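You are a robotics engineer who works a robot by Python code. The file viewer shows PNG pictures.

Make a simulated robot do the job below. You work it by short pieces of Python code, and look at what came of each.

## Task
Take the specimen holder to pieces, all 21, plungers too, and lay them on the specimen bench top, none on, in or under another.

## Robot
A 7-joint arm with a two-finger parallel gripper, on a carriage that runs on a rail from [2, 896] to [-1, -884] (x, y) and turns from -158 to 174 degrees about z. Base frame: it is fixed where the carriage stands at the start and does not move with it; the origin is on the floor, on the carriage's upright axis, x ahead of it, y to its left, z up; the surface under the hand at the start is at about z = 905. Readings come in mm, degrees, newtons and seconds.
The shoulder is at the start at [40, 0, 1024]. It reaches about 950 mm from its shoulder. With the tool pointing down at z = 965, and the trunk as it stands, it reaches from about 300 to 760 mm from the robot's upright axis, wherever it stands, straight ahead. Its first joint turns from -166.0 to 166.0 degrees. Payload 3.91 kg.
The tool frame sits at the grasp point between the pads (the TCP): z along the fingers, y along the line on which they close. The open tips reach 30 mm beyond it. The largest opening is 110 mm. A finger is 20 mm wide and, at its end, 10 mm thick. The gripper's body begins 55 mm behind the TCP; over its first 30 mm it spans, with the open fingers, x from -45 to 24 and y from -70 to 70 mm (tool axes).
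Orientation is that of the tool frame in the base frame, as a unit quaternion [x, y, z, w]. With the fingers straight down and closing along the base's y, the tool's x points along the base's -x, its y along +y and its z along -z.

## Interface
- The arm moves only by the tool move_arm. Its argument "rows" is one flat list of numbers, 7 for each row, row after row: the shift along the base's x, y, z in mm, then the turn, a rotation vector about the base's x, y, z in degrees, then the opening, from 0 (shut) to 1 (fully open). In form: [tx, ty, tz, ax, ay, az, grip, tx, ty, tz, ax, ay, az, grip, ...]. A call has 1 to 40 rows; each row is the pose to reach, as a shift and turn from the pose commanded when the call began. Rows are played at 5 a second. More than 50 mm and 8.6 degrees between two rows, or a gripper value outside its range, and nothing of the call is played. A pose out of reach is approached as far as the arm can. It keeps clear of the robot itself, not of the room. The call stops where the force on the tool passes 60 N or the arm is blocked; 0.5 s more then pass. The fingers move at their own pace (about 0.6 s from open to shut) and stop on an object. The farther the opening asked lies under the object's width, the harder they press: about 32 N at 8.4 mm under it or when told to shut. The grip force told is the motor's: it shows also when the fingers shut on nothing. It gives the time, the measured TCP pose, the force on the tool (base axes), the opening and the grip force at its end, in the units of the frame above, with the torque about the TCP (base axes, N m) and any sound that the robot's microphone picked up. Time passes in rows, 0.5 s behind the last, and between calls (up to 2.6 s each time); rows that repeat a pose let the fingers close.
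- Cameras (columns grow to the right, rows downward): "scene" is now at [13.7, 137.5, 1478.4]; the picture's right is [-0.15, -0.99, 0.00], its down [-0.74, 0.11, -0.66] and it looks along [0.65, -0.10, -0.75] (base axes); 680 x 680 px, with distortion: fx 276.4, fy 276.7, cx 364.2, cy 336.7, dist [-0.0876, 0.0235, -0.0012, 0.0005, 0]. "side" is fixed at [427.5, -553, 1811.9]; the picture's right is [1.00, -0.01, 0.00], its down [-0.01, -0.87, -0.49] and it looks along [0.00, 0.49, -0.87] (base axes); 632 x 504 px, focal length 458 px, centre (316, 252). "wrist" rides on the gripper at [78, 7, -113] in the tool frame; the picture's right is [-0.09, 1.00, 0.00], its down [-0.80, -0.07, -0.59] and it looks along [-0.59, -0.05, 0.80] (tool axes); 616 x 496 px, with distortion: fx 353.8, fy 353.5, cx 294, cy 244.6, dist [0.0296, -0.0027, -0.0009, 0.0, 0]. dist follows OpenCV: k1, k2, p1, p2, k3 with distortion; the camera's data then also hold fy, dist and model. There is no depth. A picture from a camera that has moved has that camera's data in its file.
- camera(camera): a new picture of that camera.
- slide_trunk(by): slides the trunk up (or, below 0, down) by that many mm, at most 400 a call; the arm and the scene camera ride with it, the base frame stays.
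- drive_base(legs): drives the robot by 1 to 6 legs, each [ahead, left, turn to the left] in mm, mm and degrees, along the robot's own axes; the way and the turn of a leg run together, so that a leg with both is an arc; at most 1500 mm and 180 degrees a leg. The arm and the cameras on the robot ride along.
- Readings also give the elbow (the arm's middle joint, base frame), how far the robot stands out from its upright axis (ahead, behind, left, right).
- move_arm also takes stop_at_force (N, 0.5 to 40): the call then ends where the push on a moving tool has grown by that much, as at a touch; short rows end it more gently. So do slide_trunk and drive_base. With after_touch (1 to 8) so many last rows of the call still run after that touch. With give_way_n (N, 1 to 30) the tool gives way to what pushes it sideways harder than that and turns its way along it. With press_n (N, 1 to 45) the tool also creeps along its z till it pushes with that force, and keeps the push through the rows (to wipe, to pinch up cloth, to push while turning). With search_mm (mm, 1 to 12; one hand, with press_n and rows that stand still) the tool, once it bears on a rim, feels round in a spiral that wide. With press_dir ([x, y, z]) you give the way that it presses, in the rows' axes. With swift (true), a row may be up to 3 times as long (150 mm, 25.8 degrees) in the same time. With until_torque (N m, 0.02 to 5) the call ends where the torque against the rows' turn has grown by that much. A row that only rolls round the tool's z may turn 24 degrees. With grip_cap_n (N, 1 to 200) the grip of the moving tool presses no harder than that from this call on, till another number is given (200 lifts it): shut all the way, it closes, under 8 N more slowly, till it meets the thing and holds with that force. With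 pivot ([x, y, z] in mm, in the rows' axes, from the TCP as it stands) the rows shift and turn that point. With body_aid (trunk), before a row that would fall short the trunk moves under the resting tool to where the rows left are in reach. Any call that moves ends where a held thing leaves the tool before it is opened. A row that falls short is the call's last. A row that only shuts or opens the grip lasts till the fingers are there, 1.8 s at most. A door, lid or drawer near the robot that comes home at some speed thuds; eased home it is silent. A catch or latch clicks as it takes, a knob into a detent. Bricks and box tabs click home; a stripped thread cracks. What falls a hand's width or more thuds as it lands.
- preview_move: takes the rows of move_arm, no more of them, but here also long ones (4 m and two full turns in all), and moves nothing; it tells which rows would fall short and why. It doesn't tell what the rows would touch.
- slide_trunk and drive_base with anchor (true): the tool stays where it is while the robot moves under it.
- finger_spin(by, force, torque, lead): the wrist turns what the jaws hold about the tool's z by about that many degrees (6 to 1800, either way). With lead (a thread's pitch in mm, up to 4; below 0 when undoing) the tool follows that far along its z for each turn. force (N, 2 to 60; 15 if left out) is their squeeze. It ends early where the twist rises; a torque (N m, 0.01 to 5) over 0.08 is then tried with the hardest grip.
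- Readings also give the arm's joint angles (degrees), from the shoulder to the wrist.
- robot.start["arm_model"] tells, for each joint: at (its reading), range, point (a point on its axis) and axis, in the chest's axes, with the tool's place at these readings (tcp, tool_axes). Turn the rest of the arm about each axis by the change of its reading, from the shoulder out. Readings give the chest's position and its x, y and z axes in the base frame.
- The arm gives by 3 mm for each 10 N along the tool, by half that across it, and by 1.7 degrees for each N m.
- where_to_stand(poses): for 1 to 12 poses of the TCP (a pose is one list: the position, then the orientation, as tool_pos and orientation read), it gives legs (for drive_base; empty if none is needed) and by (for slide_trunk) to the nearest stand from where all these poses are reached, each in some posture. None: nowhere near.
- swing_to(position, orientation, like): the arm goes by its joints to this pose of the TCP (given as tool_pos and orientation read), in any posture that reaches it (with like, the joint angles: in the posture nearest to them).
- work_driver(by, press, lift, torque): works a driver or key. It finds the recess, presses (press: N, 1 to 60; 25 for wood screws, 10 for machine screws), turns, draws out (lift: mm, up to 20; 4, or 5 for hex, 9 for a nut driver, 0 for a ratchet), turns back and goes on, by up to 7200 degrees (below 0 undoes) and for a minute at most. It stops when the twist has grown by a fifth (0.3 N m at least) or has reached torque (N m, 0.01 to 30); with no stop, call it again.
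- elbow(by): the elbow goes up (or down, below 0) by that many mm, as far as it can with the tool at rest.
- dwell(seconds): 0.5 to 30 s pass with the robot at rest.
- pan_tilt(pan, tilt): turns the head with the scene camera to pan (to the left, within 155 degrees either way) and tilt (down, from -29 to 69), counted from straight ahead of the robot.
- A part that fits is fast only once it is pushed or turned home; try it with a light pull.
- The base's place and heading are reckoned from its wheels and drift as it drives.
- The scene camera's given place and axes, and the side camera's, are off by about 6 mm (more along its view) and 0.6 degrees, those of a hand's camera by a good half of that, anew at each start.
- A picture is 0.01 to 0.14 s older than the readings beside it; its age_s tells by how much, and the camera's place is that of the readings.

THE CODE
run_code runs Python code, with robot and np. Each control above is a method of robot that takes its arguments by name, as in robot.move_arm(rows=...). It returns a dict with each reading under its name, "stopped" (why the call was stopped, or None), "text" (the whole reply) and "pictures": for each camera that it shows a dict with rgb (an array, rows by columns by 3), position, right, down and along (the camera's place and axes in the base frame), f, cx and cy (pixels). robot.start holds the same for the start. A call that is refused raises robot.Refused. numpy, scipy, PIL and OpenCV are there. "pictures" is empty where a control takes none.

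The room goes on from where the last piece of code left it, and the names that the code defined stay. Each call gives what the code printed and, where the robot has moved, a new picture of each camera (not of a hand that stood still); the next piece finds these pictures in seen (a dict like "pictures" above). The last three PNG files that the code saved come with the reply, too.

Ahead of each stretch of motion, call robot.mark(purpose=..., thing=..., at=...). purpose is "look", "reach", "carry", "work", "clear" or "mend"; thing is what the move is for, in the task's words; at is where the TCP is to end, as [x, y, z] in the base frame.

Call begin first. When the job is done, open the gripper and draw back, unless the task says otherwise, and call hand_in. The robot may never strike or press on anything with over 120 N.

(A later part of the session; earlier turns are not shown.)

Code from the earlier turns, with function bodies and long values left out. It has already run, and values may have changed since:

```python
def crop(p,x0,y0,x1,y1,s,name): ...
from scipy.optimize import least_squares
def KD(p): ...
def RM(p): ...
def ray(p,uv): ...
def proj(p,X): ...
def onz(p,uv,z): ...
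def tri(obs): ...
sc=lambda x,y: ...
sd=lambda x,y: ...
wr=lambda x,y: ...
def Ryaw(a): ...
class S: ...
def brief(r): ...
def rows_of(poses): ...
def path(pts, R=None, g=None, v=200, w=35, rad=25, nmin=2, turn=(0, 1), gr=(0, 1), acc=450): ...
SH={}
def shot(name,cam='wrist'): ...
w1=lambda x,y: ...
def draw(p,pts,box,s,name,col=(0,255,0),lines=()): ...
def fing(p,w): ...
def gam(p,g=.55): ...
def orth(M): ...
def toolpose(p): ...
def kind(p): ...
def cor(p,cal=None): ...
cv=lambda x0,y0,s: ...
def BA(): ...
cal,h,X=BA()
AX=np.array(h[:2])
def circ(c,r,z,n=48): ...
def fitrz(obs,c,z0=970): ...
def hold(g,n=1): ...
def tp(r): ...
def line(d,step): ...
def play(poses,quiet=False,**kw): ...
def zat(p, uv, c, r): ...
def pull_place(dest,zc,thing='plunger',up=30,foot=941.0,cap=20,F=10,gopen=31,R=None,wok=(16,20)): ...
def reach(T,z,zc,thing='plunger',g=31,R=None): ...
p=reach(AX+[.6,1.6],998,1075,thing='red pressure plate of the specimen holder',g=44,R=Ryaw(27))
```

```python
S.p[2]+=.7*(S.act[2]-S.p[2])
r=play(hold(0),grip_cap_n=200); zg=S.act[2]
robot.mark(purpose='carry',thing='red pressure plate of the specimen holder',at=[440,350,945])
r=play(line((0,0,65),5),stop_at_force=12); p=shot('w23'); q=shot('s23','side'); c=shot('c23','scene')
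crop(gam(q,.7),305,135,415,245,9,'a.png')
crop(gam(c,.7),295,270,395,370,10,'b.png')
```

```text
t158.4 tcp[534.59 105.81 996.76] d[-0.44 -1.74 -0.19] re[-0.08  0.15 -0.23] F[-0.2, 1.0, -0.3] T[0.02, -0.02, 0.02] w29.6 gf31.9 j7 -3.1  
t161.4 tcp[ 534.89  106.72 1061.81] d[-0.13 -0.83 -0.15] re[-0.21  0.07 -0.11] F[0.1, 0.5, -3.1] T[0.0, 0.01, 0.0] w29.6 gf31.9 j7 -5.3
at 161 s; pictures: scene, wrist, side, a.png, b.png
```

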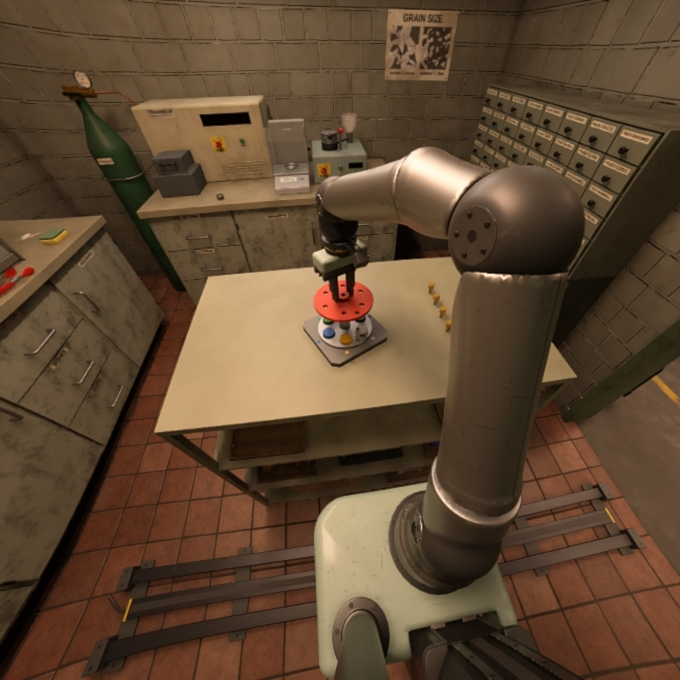

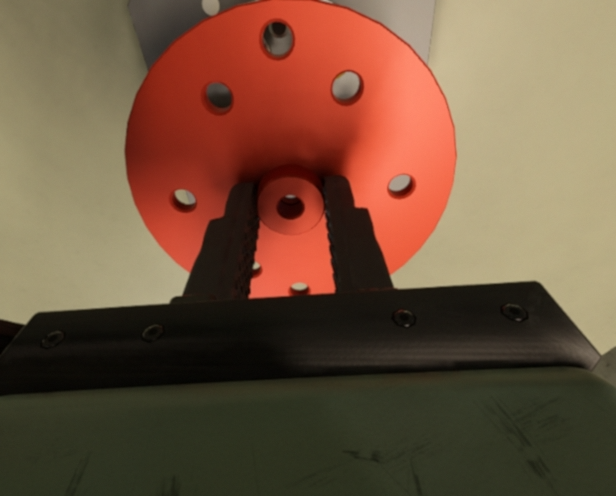

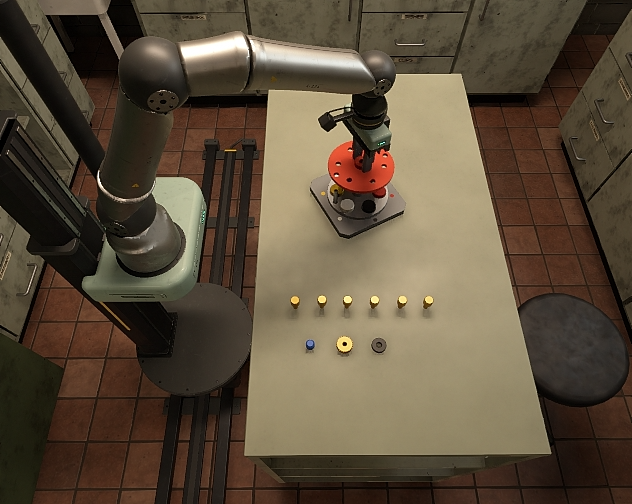

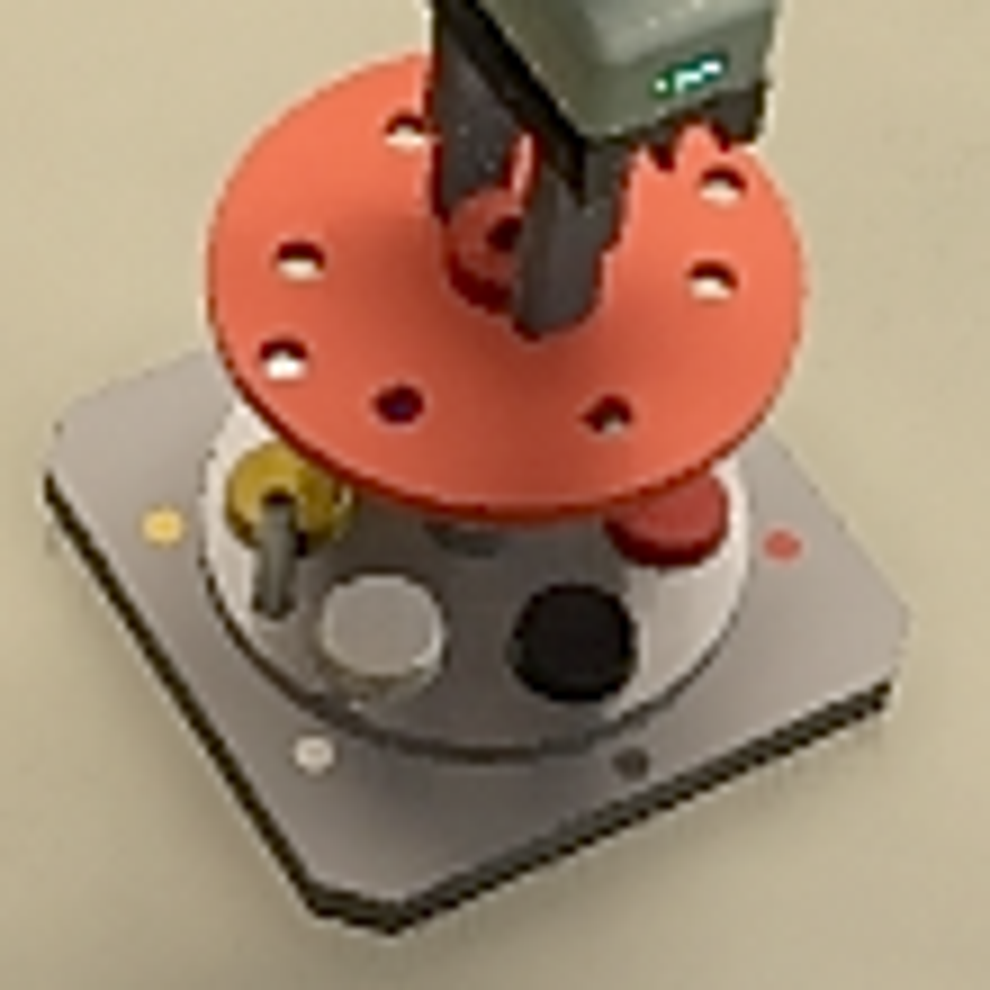

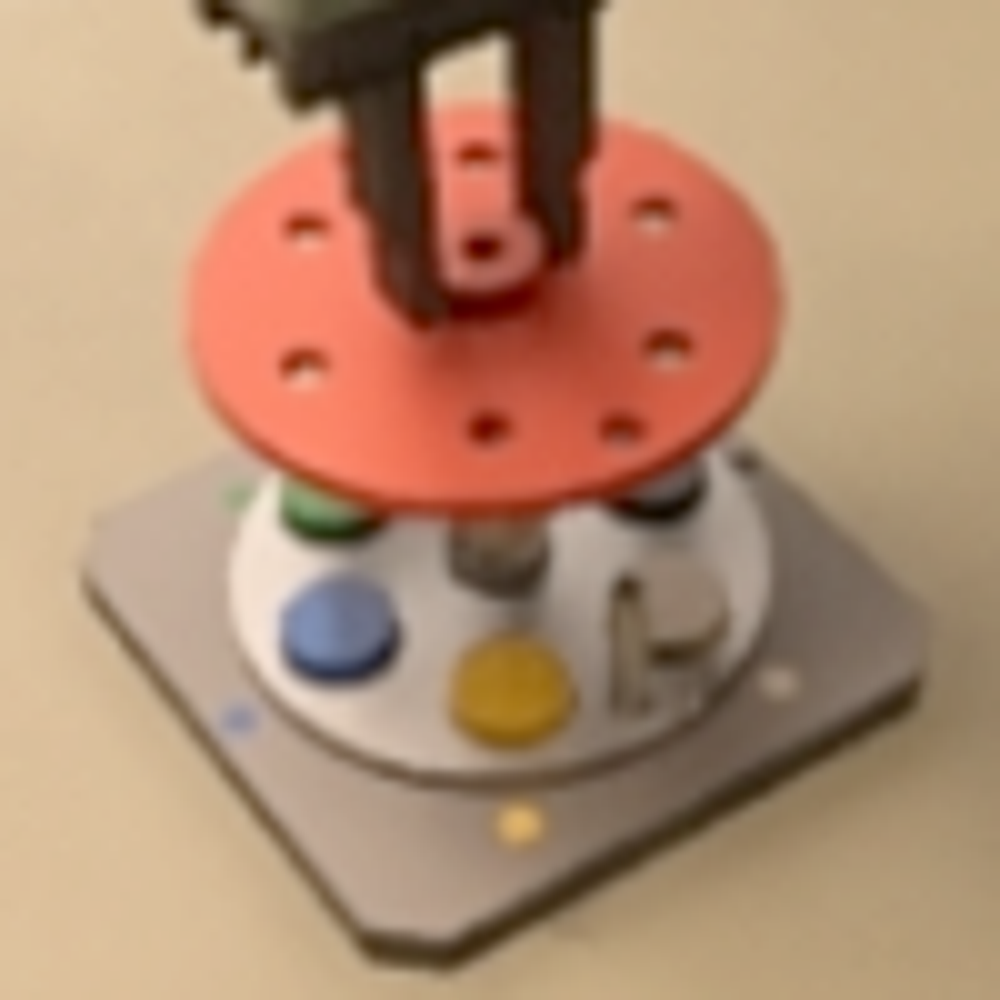

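```python
r=play(path([(S.p[0],S.p[1],1088),(440,355,1050),(440,355,960)],R=Ryaw(27),v=200,rad=[16,55]))
r=play(line((0,0,-24),2),stop_at_force=4.5); shot('w24')
assert r['stopped']
robot.mark(purpose='clear',thing='red pressure plate of the specimen holder',at=[float(v) for v in S.p])
r=play(hold(44)); q=shot('s25','side'); c=shot('c25','scene')
crop(gam(q,.7),315,155,405,245,11,'a.png')
crop(gam(c,.7),305,290,385,370,12,'b.png')
```

```text
t164.2 tcp[438.93 353.2  958.53] d[-1.07 -1.8  -1.47] re[-0.17  0.14 -0.27] F[0.1, -0.2, -3.0] T[-0.01, 0.02, 0.02] w29.6 gf32.0 j7 30.4  
t166.6 tcp[439.62 353.27 945.73] d[-0.38 -1.73  0.  ] re[-0.11  0.01 -0.15] F[0.8, -0.7, -2.9] T[-0.04, 0.03, 0.01] w29.6 gf32.0 j7 30.7 stopped in row 9: the force on the tool changed by as much as was asked; the commanded pose now lies on the row's line, as far along as the tool got 
t166.9 tcp[439.7  353.39 945.88] d[-0.3  -1.61  0.16] re[-0.1  -0.03 -0.15] F[-0.4, 0.7, -0.9] T[-0.02, -0.02, -0.01] w44.2 gf0.0 j7 30.8
at 167 s; pictures: scene, wrist, side, a.png, b.png
```

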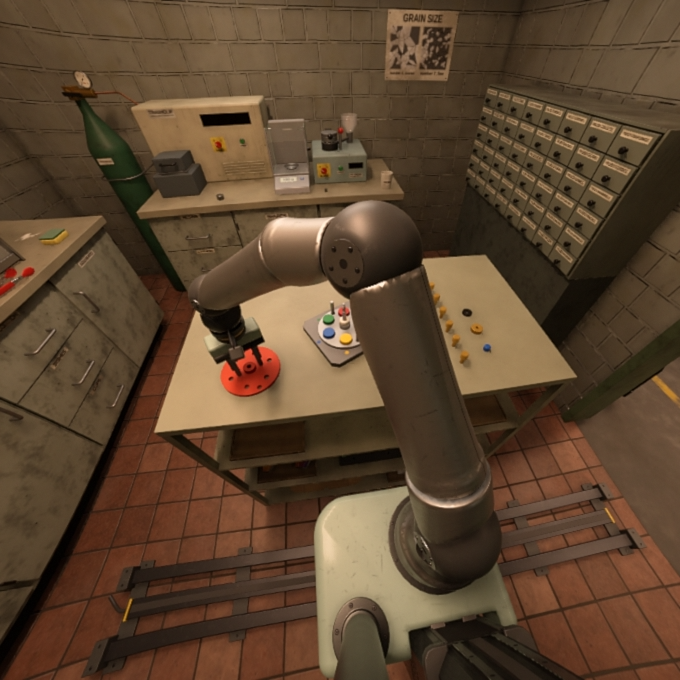

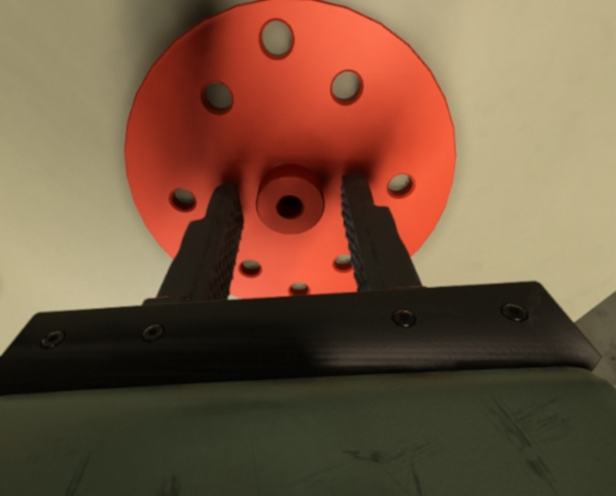

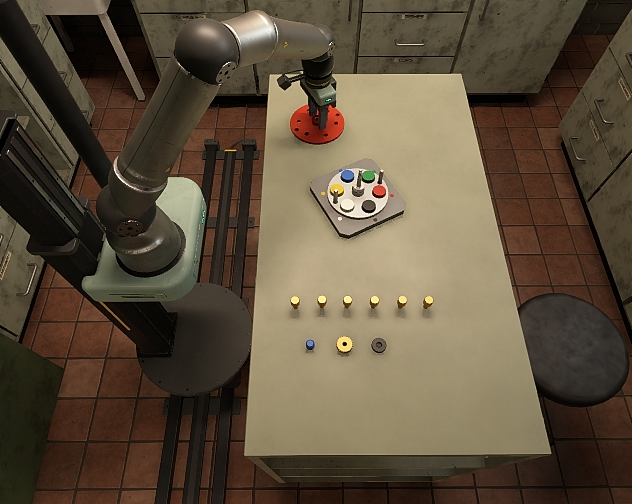

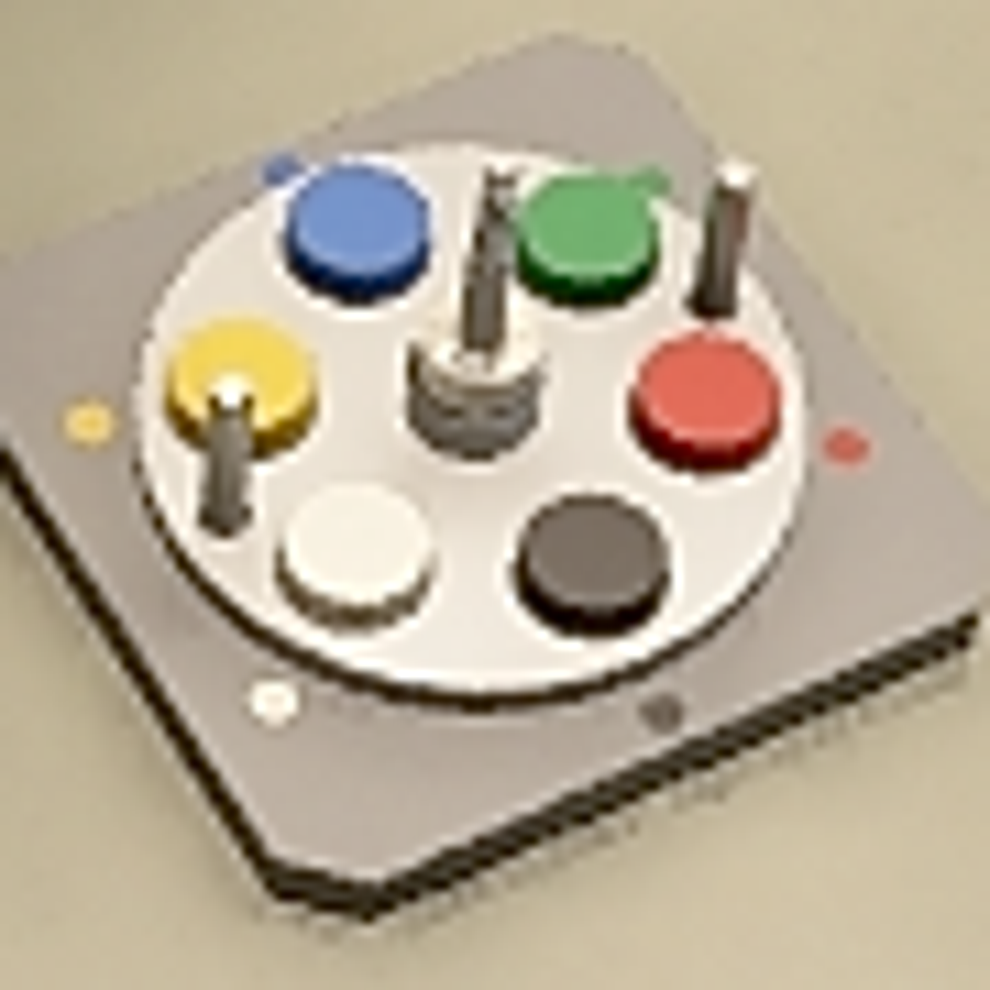

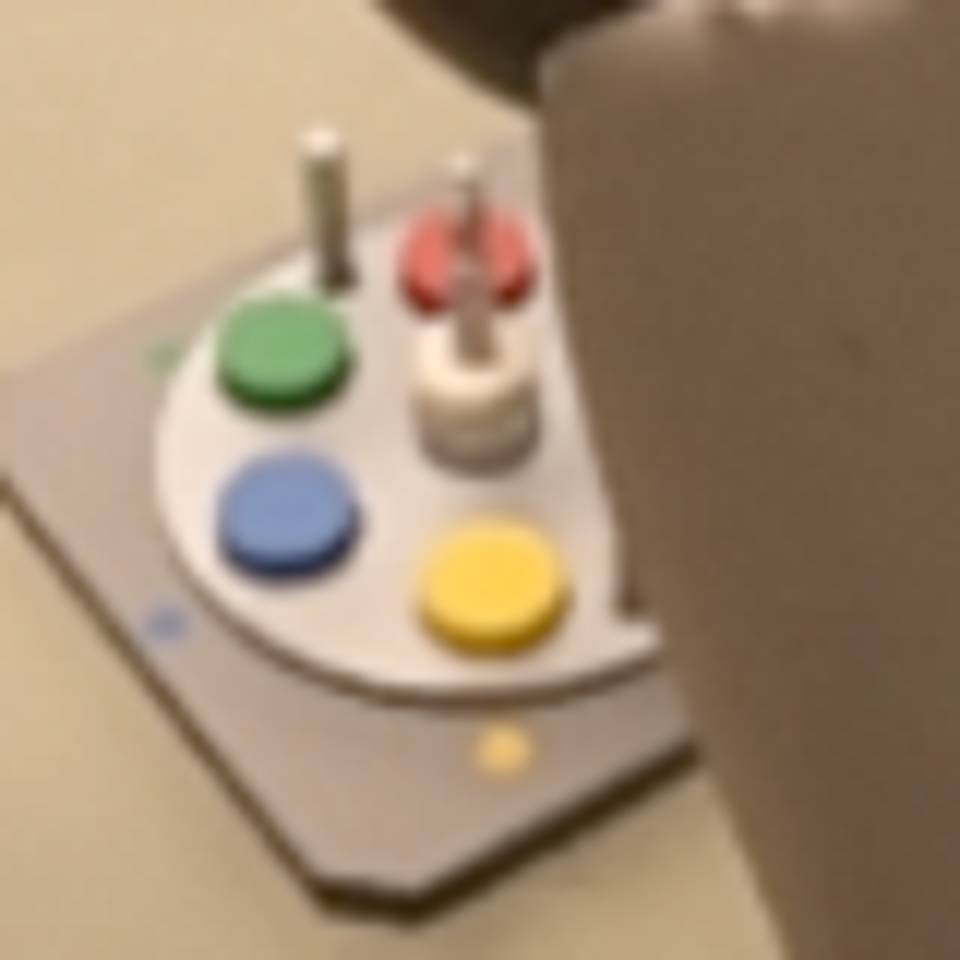

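```python
a=cv(315,155,11); b=cv(305,290,12); q=SH['s25']; c=SH['c25']
print('side',[round(zat(q,a(474,y),AX,14),1) for y in(388,412,460)],'scene',[round(zat(c,b(478,y),AX,14),1) for y in(400,432,472)])
print('carrier top',fitrz([(q,a(*u)) for u in[(133,410),(807,420),(470,143),(470,689)]]+[(c,b(*u)) for u in[(157,450),(450,688)]],AX,930))
for n,u,v in[('blue',(359,218),(288,502)),('green',(589,225),(283,342)),('yellow',(241,371),(492,570)),('red',(707,386),(467,255)),('pin_f',(737,177),(321,141)),('stud',(502,165),(463,168))]:
    print(n,tri([(cor(q),a(*u)),(cor(c),b(*v))]))
for n,u in[('white',(357,543)),('black',(594,551))]: print(n,onz(cor(q),a(*u),939))
print('dia',np.linalg.norm(onz(cor(q),a(516,560),937)-onz(cor(q),a(670,560),937)), np.linalg.norm(onz(cor(q),a(408,380),948)-onz(cor(q),a(542,380),948)))
# average a few frames for a cleaner look
def avg(cam,n=6):
    ps=[robot.camera(camera=cam)['pictures'][cam] for _ in range(n)]; p=dict(ps[0]); p['rgb']=np.mean([x['rgb'] for x in ps],0).astype(np.uint8); p['cmd']=(S.p.copy(),S.R,S.g); return p
crop(avg('side'),345,165,372,202,26,'a.png'); crop(avg('scene'),332,298,358,334,26,'b.png')
```

```text
side [np.float64(955.6), np.float64(947.3), np.float64(930.3)] scene [np.float64(956.9), np.float64(946.9), np.float64(934.0)]
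carrier top (array([ 72.82, 930.38]), array([-0.1, -0.1,  0.2,  0.2, -0.2, -0. ]))
blue (array([511.86, 149.9 , 940.28]), [0.0, 0.0])
green (array([562.01, 147.8 , 939.62]), [0.2, 0.2])
yellow (array([484.76, 107.98, 941.39]), [0.2, 0.2])
red (array([584.21, 103.44, 940.02]), [0.3, 0.3])
pin_f (array([589.42, 133.84, 973.73]), [0.6, 0.6])
stud (array([ 534.52,  105.83, 1011.53]), [0.0, 0.0])
white [507.73  64.34 939.  ]
black [557.49  61.78 939.  ]
dia 32.43671355544818 28.47089691060002
at 167 s; pictures: a.png, b.png
```

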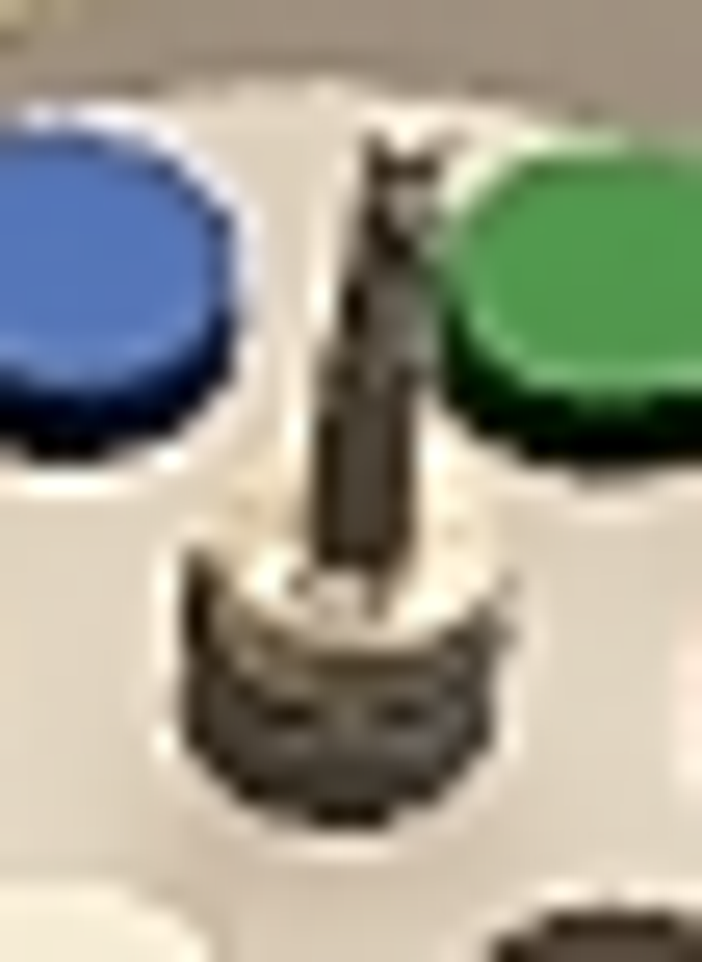

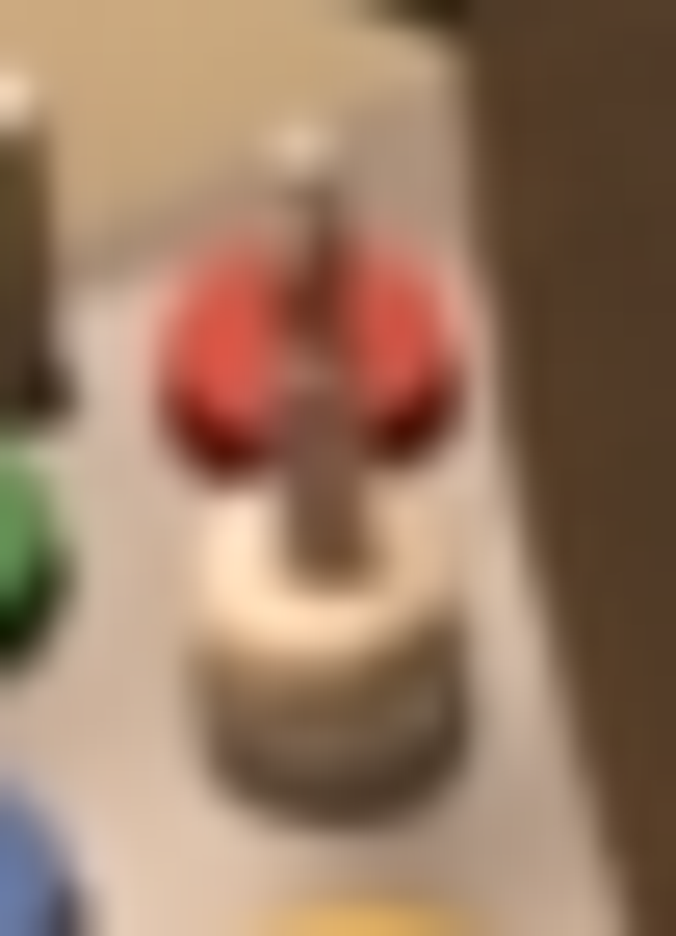

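```python
p=reach(AX+[.3,1.4],980,1078,thing='spacer of the specimen holder',g=44,R=Ryaw(27)); SH['w26']=p
draw(gam(cor(p),.7),[],(190,110,390,310),5,'a.png',lines=[circ(AX,14,956),circ(AX,14,946)[22:33],circ(AX,14.5,930.4)[22:33]])
crop(gam(avg('wrist'),.6),230,130,350,250,8,'b.png')
```

```text
t169.7 tcp[533.57 105.63 979.27] d[-1.16 -1.72 -0.73] re[-0.08  0.07 -0.06] F[-0.6, -0.2, 0.8] T[0.0, 0.04, 0.01] w44.2 gf0.1 j7 -2.9
at 170 s; pictures: scene, wrist, side, a.png, b.png
```

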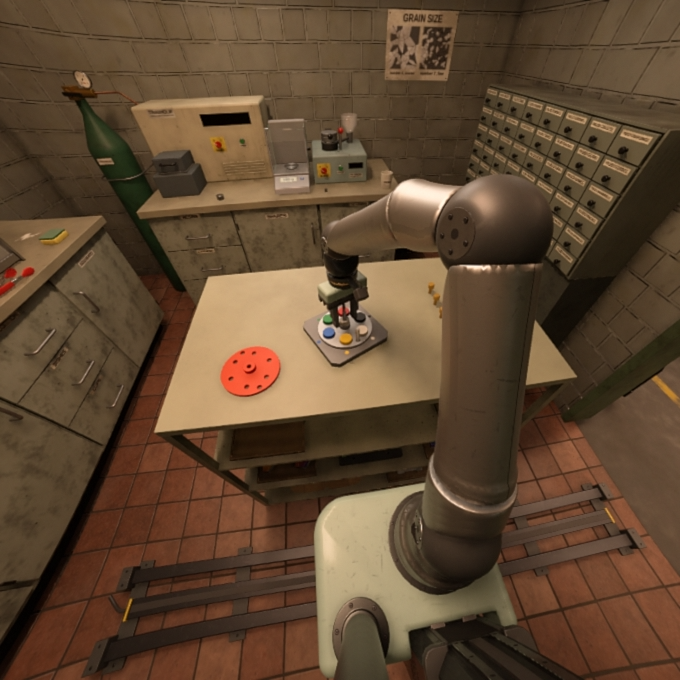

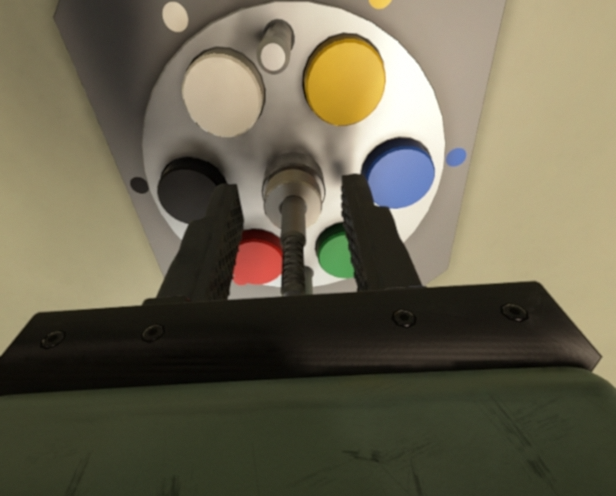

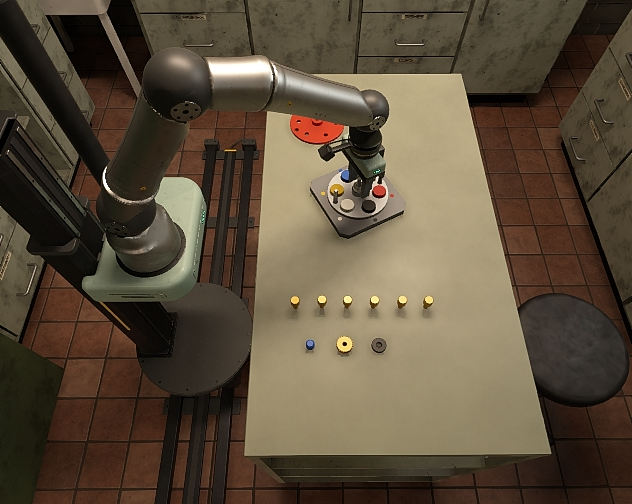

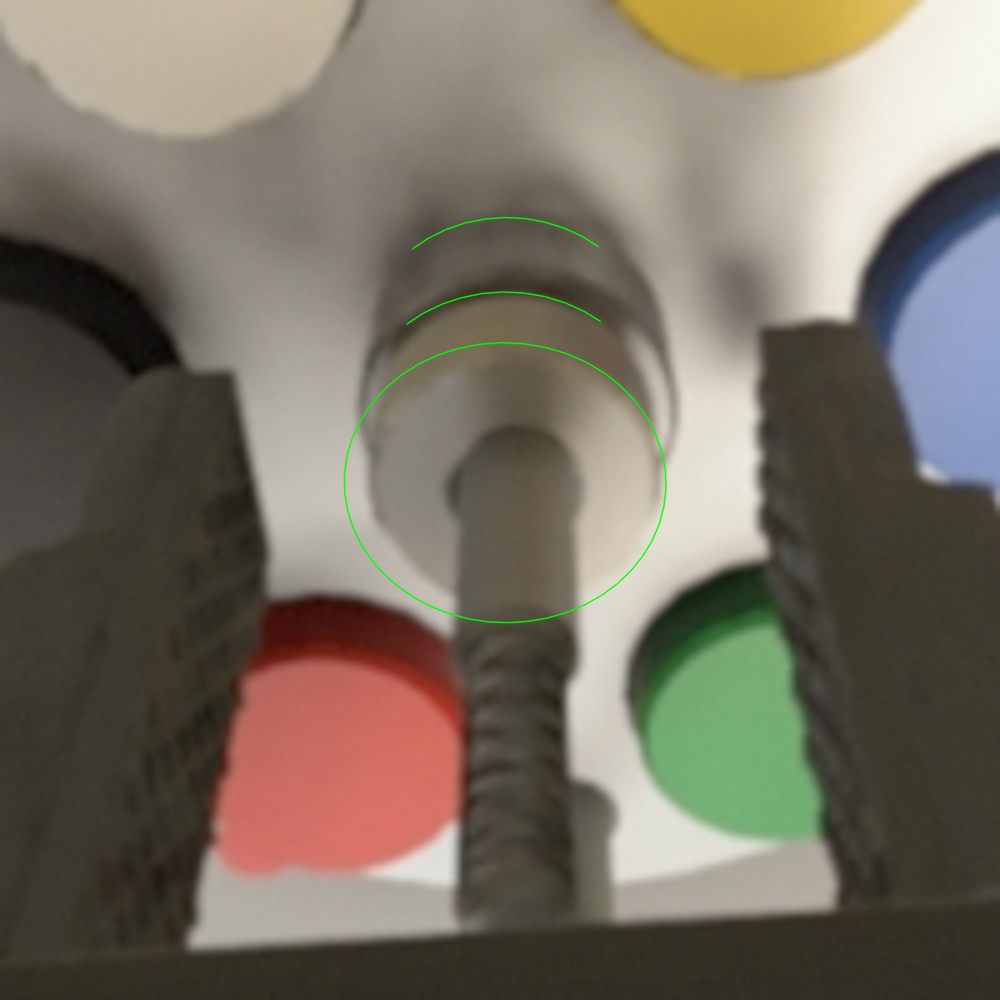

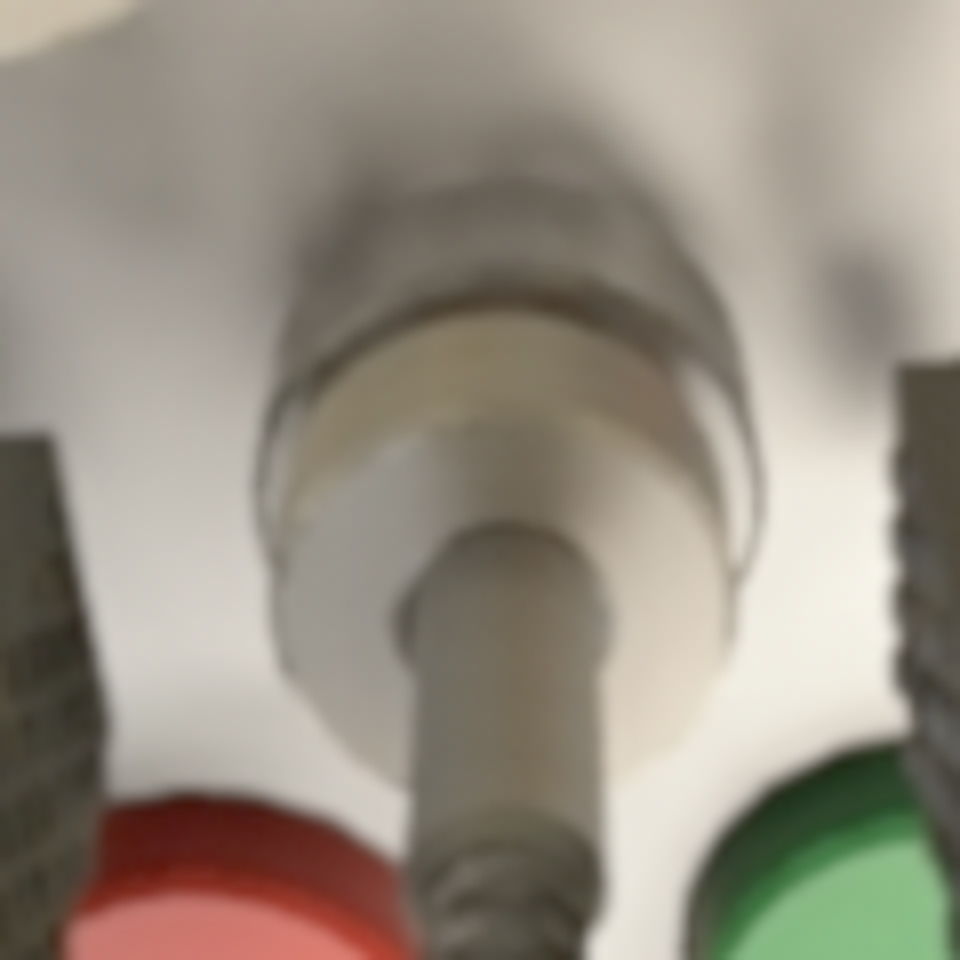

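```python
def pull_place(dest,zc,thing='plunger',up=30,foot=941.0,cap=20,F=10,gopen=31,R=None,wok=(16,20),nudge=(0,0,0),Ft=2.5):
    S.p[2]+=.7*(S.act[2]-S.p[2])
    if np.any(nudge): r=play([(S.p+nudge,S.R,S.g),(S.p+nudge,S.R,0)],grip_cap_n=cap)
    else: r=play(hold(0),grip_cap_n=cap)
    zg=S.act[2]; shot('grip')
    assert wok[0]<r['width']<wok[1]
    zt=905+zg-foot
    robot.mark(purpose='carry',thing=thing,at=[dest[0],dest[1],round(zt,1)])
    r=play(line((0,0,up),5),stop_at_force=F); shot('lift')
    assert not r['stopped'] and wok[0]<r['width']<wok[1]
    r=play(path([(S.p[0],S.p[1],zc),(dest[0],dest[1],max(zc-25,zt+65)),(dest[0],dest[1],zt+7)],R=R,v=240,w=42,rad=[min(25,zc-S.p[2]),55],turn=(.08,.85)))
    assert not r['stopped']
    r=play(line((0,0,-14),2),stop_at_force=Ft); shot('down')
    assert r['stopped']
    robot.mark(purpose='clear',thing=thing,at=[float(v) for v in S.p])
    r=play(hold(gopen)); return shot('rel')
p=pull_place((630,-260),1068,thing='spacer of the specimen holder',up=75,foot=943,cap=15,F=4,gopen=40,wok=(23,28),R=Ryaw(-18))
crop(gam(SH['lift'],.7),130,0,460,300,3,'a.png'); crop(gam(p,.7),200,100,400,300,3,'b.png')
p=reach(X['pl_fr'][:2]+[.5,1.5],978,1058,thing='black specimen',g=40,R=Ryaw(-63)); SH['w27']=p
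draw(gam(cor(p),.7),[],(150,40,450,310),3.5,'c.png',lines=[circ(X[k][:2],15,940.5) for k in X if k.startswith('pl')])
```

```text
t171.4 tcp[532.9  105.95 979.89] d[-1.83 -1.4   0.4 ] re[-0.01  0.16 -0.09] F[-0.6, 2.1, 0.0] T[0.03, 0.0, -0.04] w24.8 gf15.4 j7 -3.0  
t174.8 tcp[ 533.1   105.01 1054.97] d[-1.63 -2.34  0.48] re[-0.14  0.13 -0.15] F[0.3, 0.3, 0.4] T[0.01, -0.01, -0.02] w24.8 gf16.5 j7 -5.6  
t177.9 tcp[ 628.38 -262.57  947.96] d[-1.62 -2.57 -0.93] re[0.04 0.09 0.09] F[0.0, -0.8, 0.1] T[0.05, 0.01, 0.0] w24.8 gf15.6 j7 -1.1  
t179.8 tcp[ 628.42 -260.93  938.9 ] d[-1.58 -0.93  0.  ] re[0.03 0.06 0.05] F[0.2, 0.1, 0.3] T[-0.01, -0.01, -0.01] w24.8 gf15.7 j7 -1.0 stopped in row 7: the force on the tool changed by as much as was asked; the commanded pose now lies on the row's line, as far along as the tool got 
t180.3 tcp[ 628.41 -260.92  938.79] d[-1.59 -0.92 -0.11] re[0.04 0.07 0.05] F[-0.3, 0.5, 0.4] T[0.01, 0.01, 0.02] w39.7 gf0.0 j7 -1.0  
t183.4 tcp[558.54  63.22 979.29] d[0.95 0.26 1.29] re[ 0.32 -0.18 -0.07] F[0.2, -0.5, -0.1] T[-0.01, 0.0, -0.02] w39.7 gf0.0 j7 73.2
at 183 s; pictures: scene, wrist, side, a.png, b.png, c.png
```

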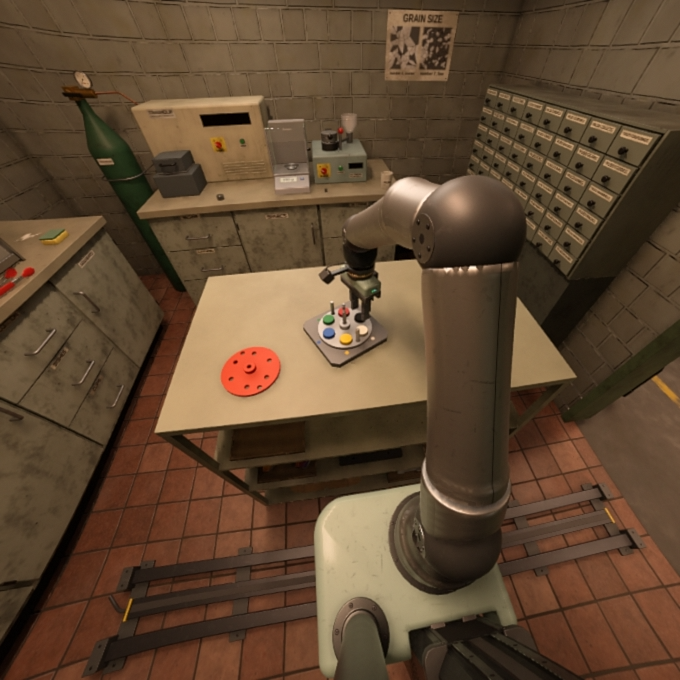

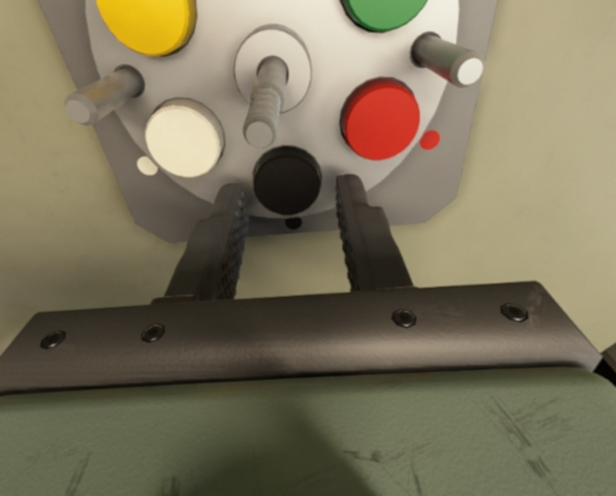

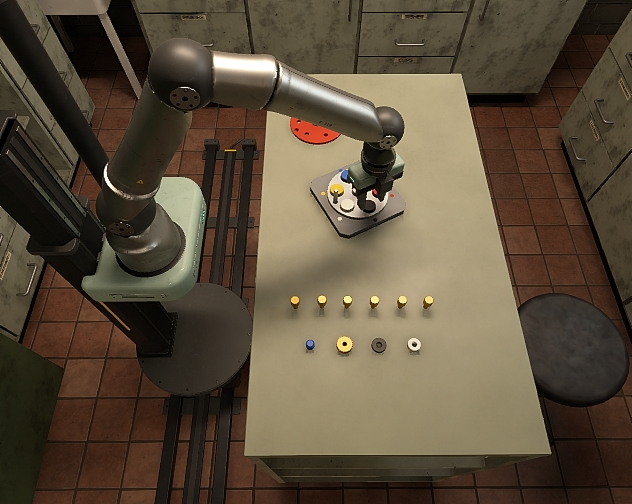

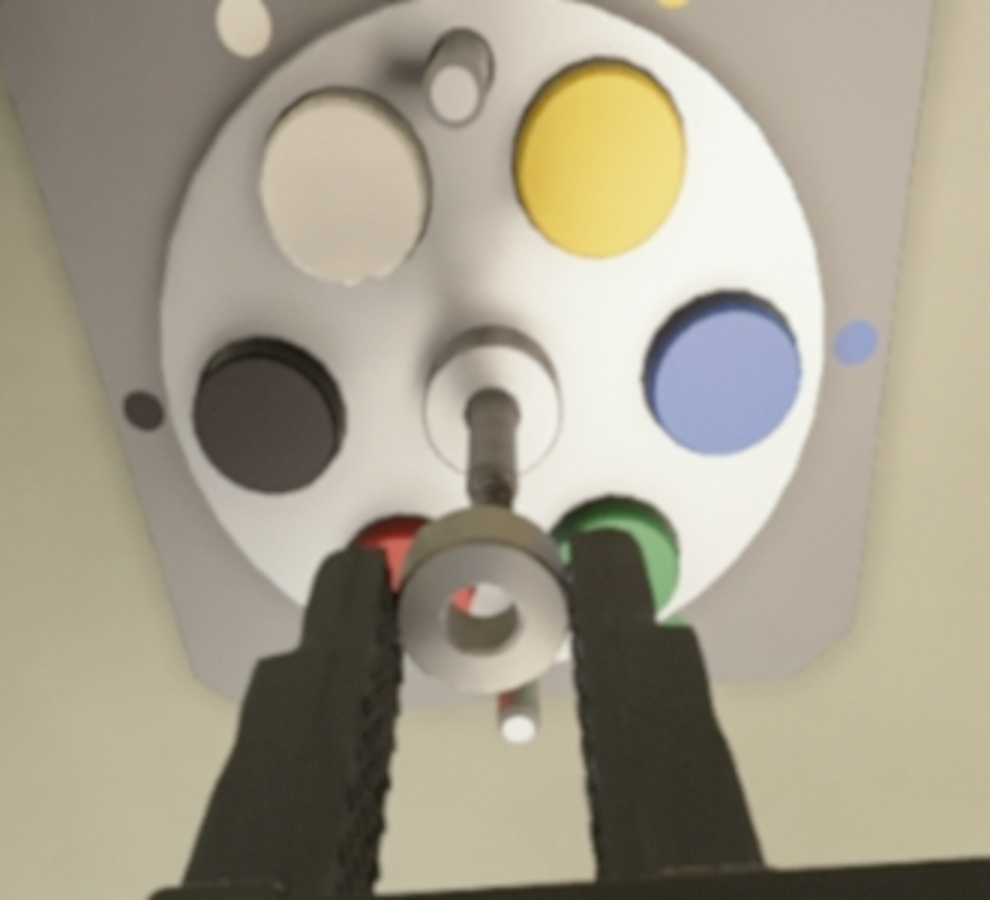

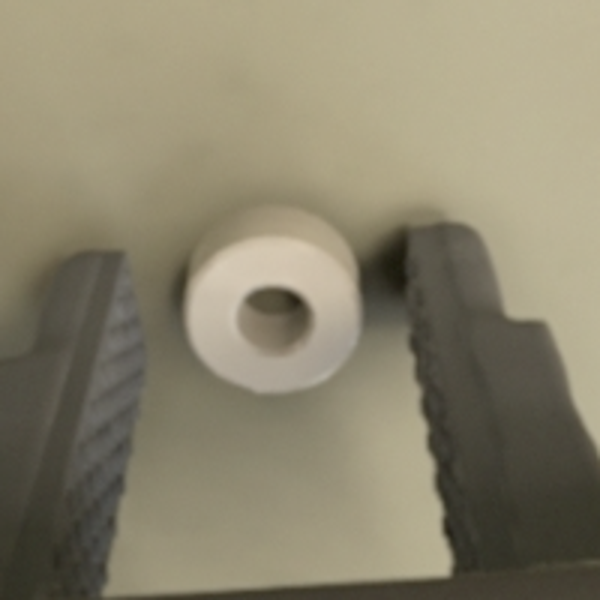

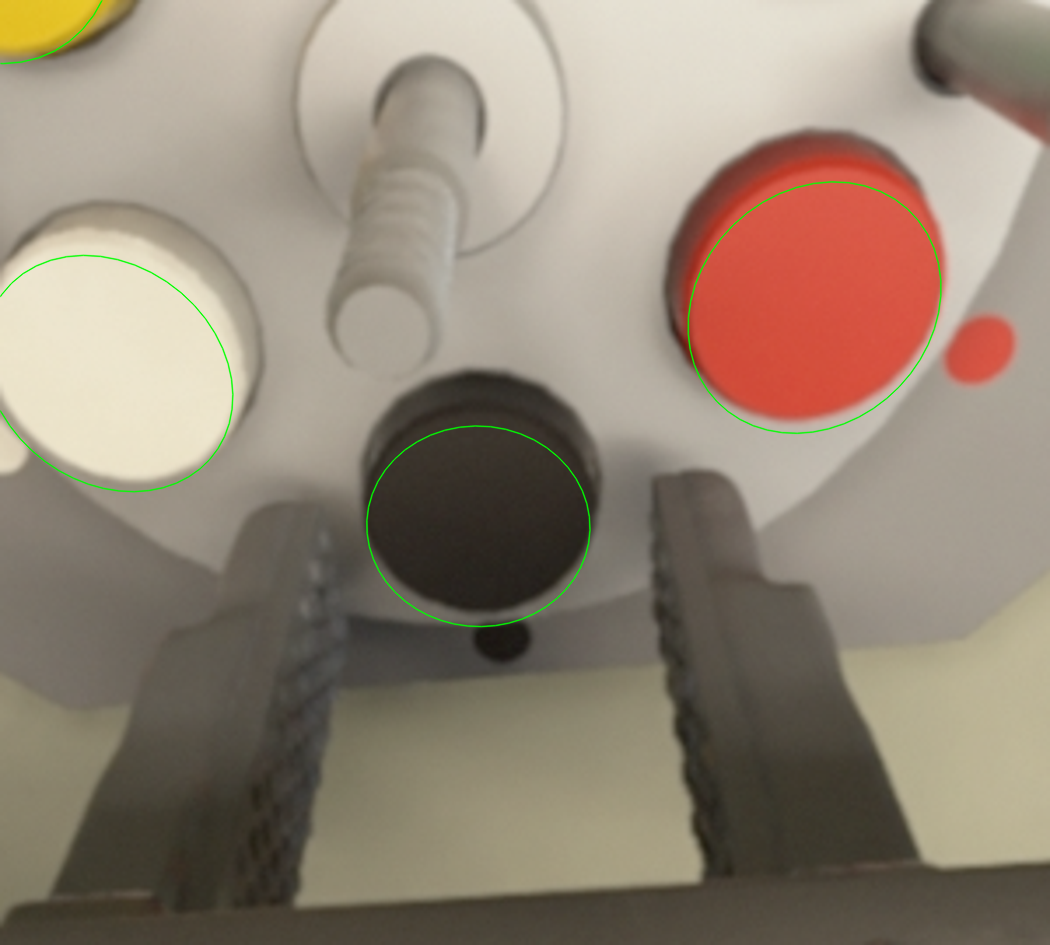

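```python
def offs(p,obs):
    q=cor(p); s=least_squares(lambda d:np.concatenate([proj(q,np.array(P3)+d)[0]-uv for P3,uv in obs]),np.zeros(3)); return s.x,np.round(s.fun,1)
a=cv(150,40,3.5); sp=lambda k:np.r_[X[k][:2],940.5]
print(offs(SH['w27'],[(X['pin_f'],(468,70.5)),(X['pin_n'],(78,108.5)),(np.r_[AX,1011.5],a(383,332)),(X['dot_r'],a(980,349)),(X['dot_k'],a(503,640)),(X['dot_w'],(146.5,165))]))
print(offs(SH['w26'],[(X['pin_n'],(272.5,56)),(X['dot_b'],(456,157)),(X['dot_k'],(139,184.5)),(X['dot_w'],(175.5,16.5))]))
print(S.p,S.act)
for u in [(365,918),(275,893)]: print(onz(cor(SH['s25']),cv(315,155,11)(*u),905))
```

```text
(array([-0.36,  1.05, -2.2 ]), array([ 0.5, -0.8,  0.1,  2.5, -0.1, -1.6, -0.6,  0.6, -0.7, -0.4,  0.2,  0.6]))
(array([-0.42,  1.11, -1.94]), array([ 0.3,  0.6, -0.2,  0.1,  0.1, -0.3, -0.4, -0.6]))
[557.6   62.97 978.  ] [558.54  63.22 979.29]
[508.28  -7.3  905.  ]
[489.65  -0.98 905.  ]
at 183 s; pictures: none, as the robot has not moved
```

```python
OFF=np.array([-.4,1.1]); S.p+=.7*(S.act-S.p)
T=X['pl_fr'][:2]+OFF
robot.mark(purpose='reach',thing='black specimen',at=[float(T[0]),float(T[1]),962])
r=play(path([(T[0],T[1],962)],v=45)); crop(gam(shot('at'),.7),200,100,400,300,3,'a.png')
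p=pull_place((560,-88),1005,thing='black specimen',up=18,foot=921,cap=15,F=6,gopen=40,wok=(29,34)); crop(gam(p,.7),200,100,400,300,3,'b.png')
p=reach(X['pl_nr'][:2]+OFF,978,1030,thing='white specimen',g=40); SH['w28']=p
draw(gam(cor(p),.7),[],(150,40,450,310),3.5,'c.png',lines=[circ(X[k][:2]+OFF,15,938.5) for k in X if k.startswith('pl')])
```

```text
t184.2 tcp[555.39  62.83 963.13] d[-1.31  0.26  1.13] re[ 0.36  0.02 -0.03] F[-0.2, -0.2, -0.1] T[-0.01, 0.01, 0.02] w39.7 gf0.1 j7 73.3  
t185.1 tcp[555.53  62.93 963.14] d[-1.17  0.37  0.34] re[ 0.36  0.01 -0.02] F[-0.5, -0.4, 0.6] T[-0.01, 0.01, 0.01] w31.0 gf15.6 j7 73.3  
t186.3 tcp[556.95  61.76 980.03] d[ 0.25 -0.81 -0.76] re[ 0.19 -0.14 -0.08] F[0.5, -0.1, 0.2] T[-0.03, 0.04, -0.01] w31.0 gf15.6 j7 73.0  
t188.1 tcp[558.73 -90.96 952.95] d[-1.27 -2.96 -1.19] re[ 0.12 -0.01 -0.05] F[0.5, -0.1, 0.1] T[0.01, -0.01, 0.02] w31.0 gf15.2 j7 54.7  
t189.7 tcp[558.31 -91.61 948.11] d[-1.69 -3.61  0.  ] re[ 0.11 -0.1  -0.12] F[-0.1, 0.0, -0.4] T[-0.02, 0.01, 0.01] w31.0 gf14.7 j7 54.7 stopped in row 5: the force on the tool changed by as much as was asked; the commanded pose now lies on the row's line, as far along as the tool got 
t190.2 tcp[558.5  -89.56 946.7 ] d[-1.5  -1.56 -1.41] re[ 0.12 -0.09 -0.04] F[0.1, -0.4, 0.1] T[0.02, 0.0, 0.0] w39.9 gf0.0 j7 54.8  
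t192.6 tcp[504.86  64.13 977.32] d[-1.97 -1.1  -0.68] re[ 0.17 -0.07 -0.03] F[0.5, 0.2, 0.6] T[0.02, -0.01, 0.01] w39.9 gf0.0 j7 73.3
at 193 s; pictures: scene, wrist, side, a.png, b.png, c.png
```

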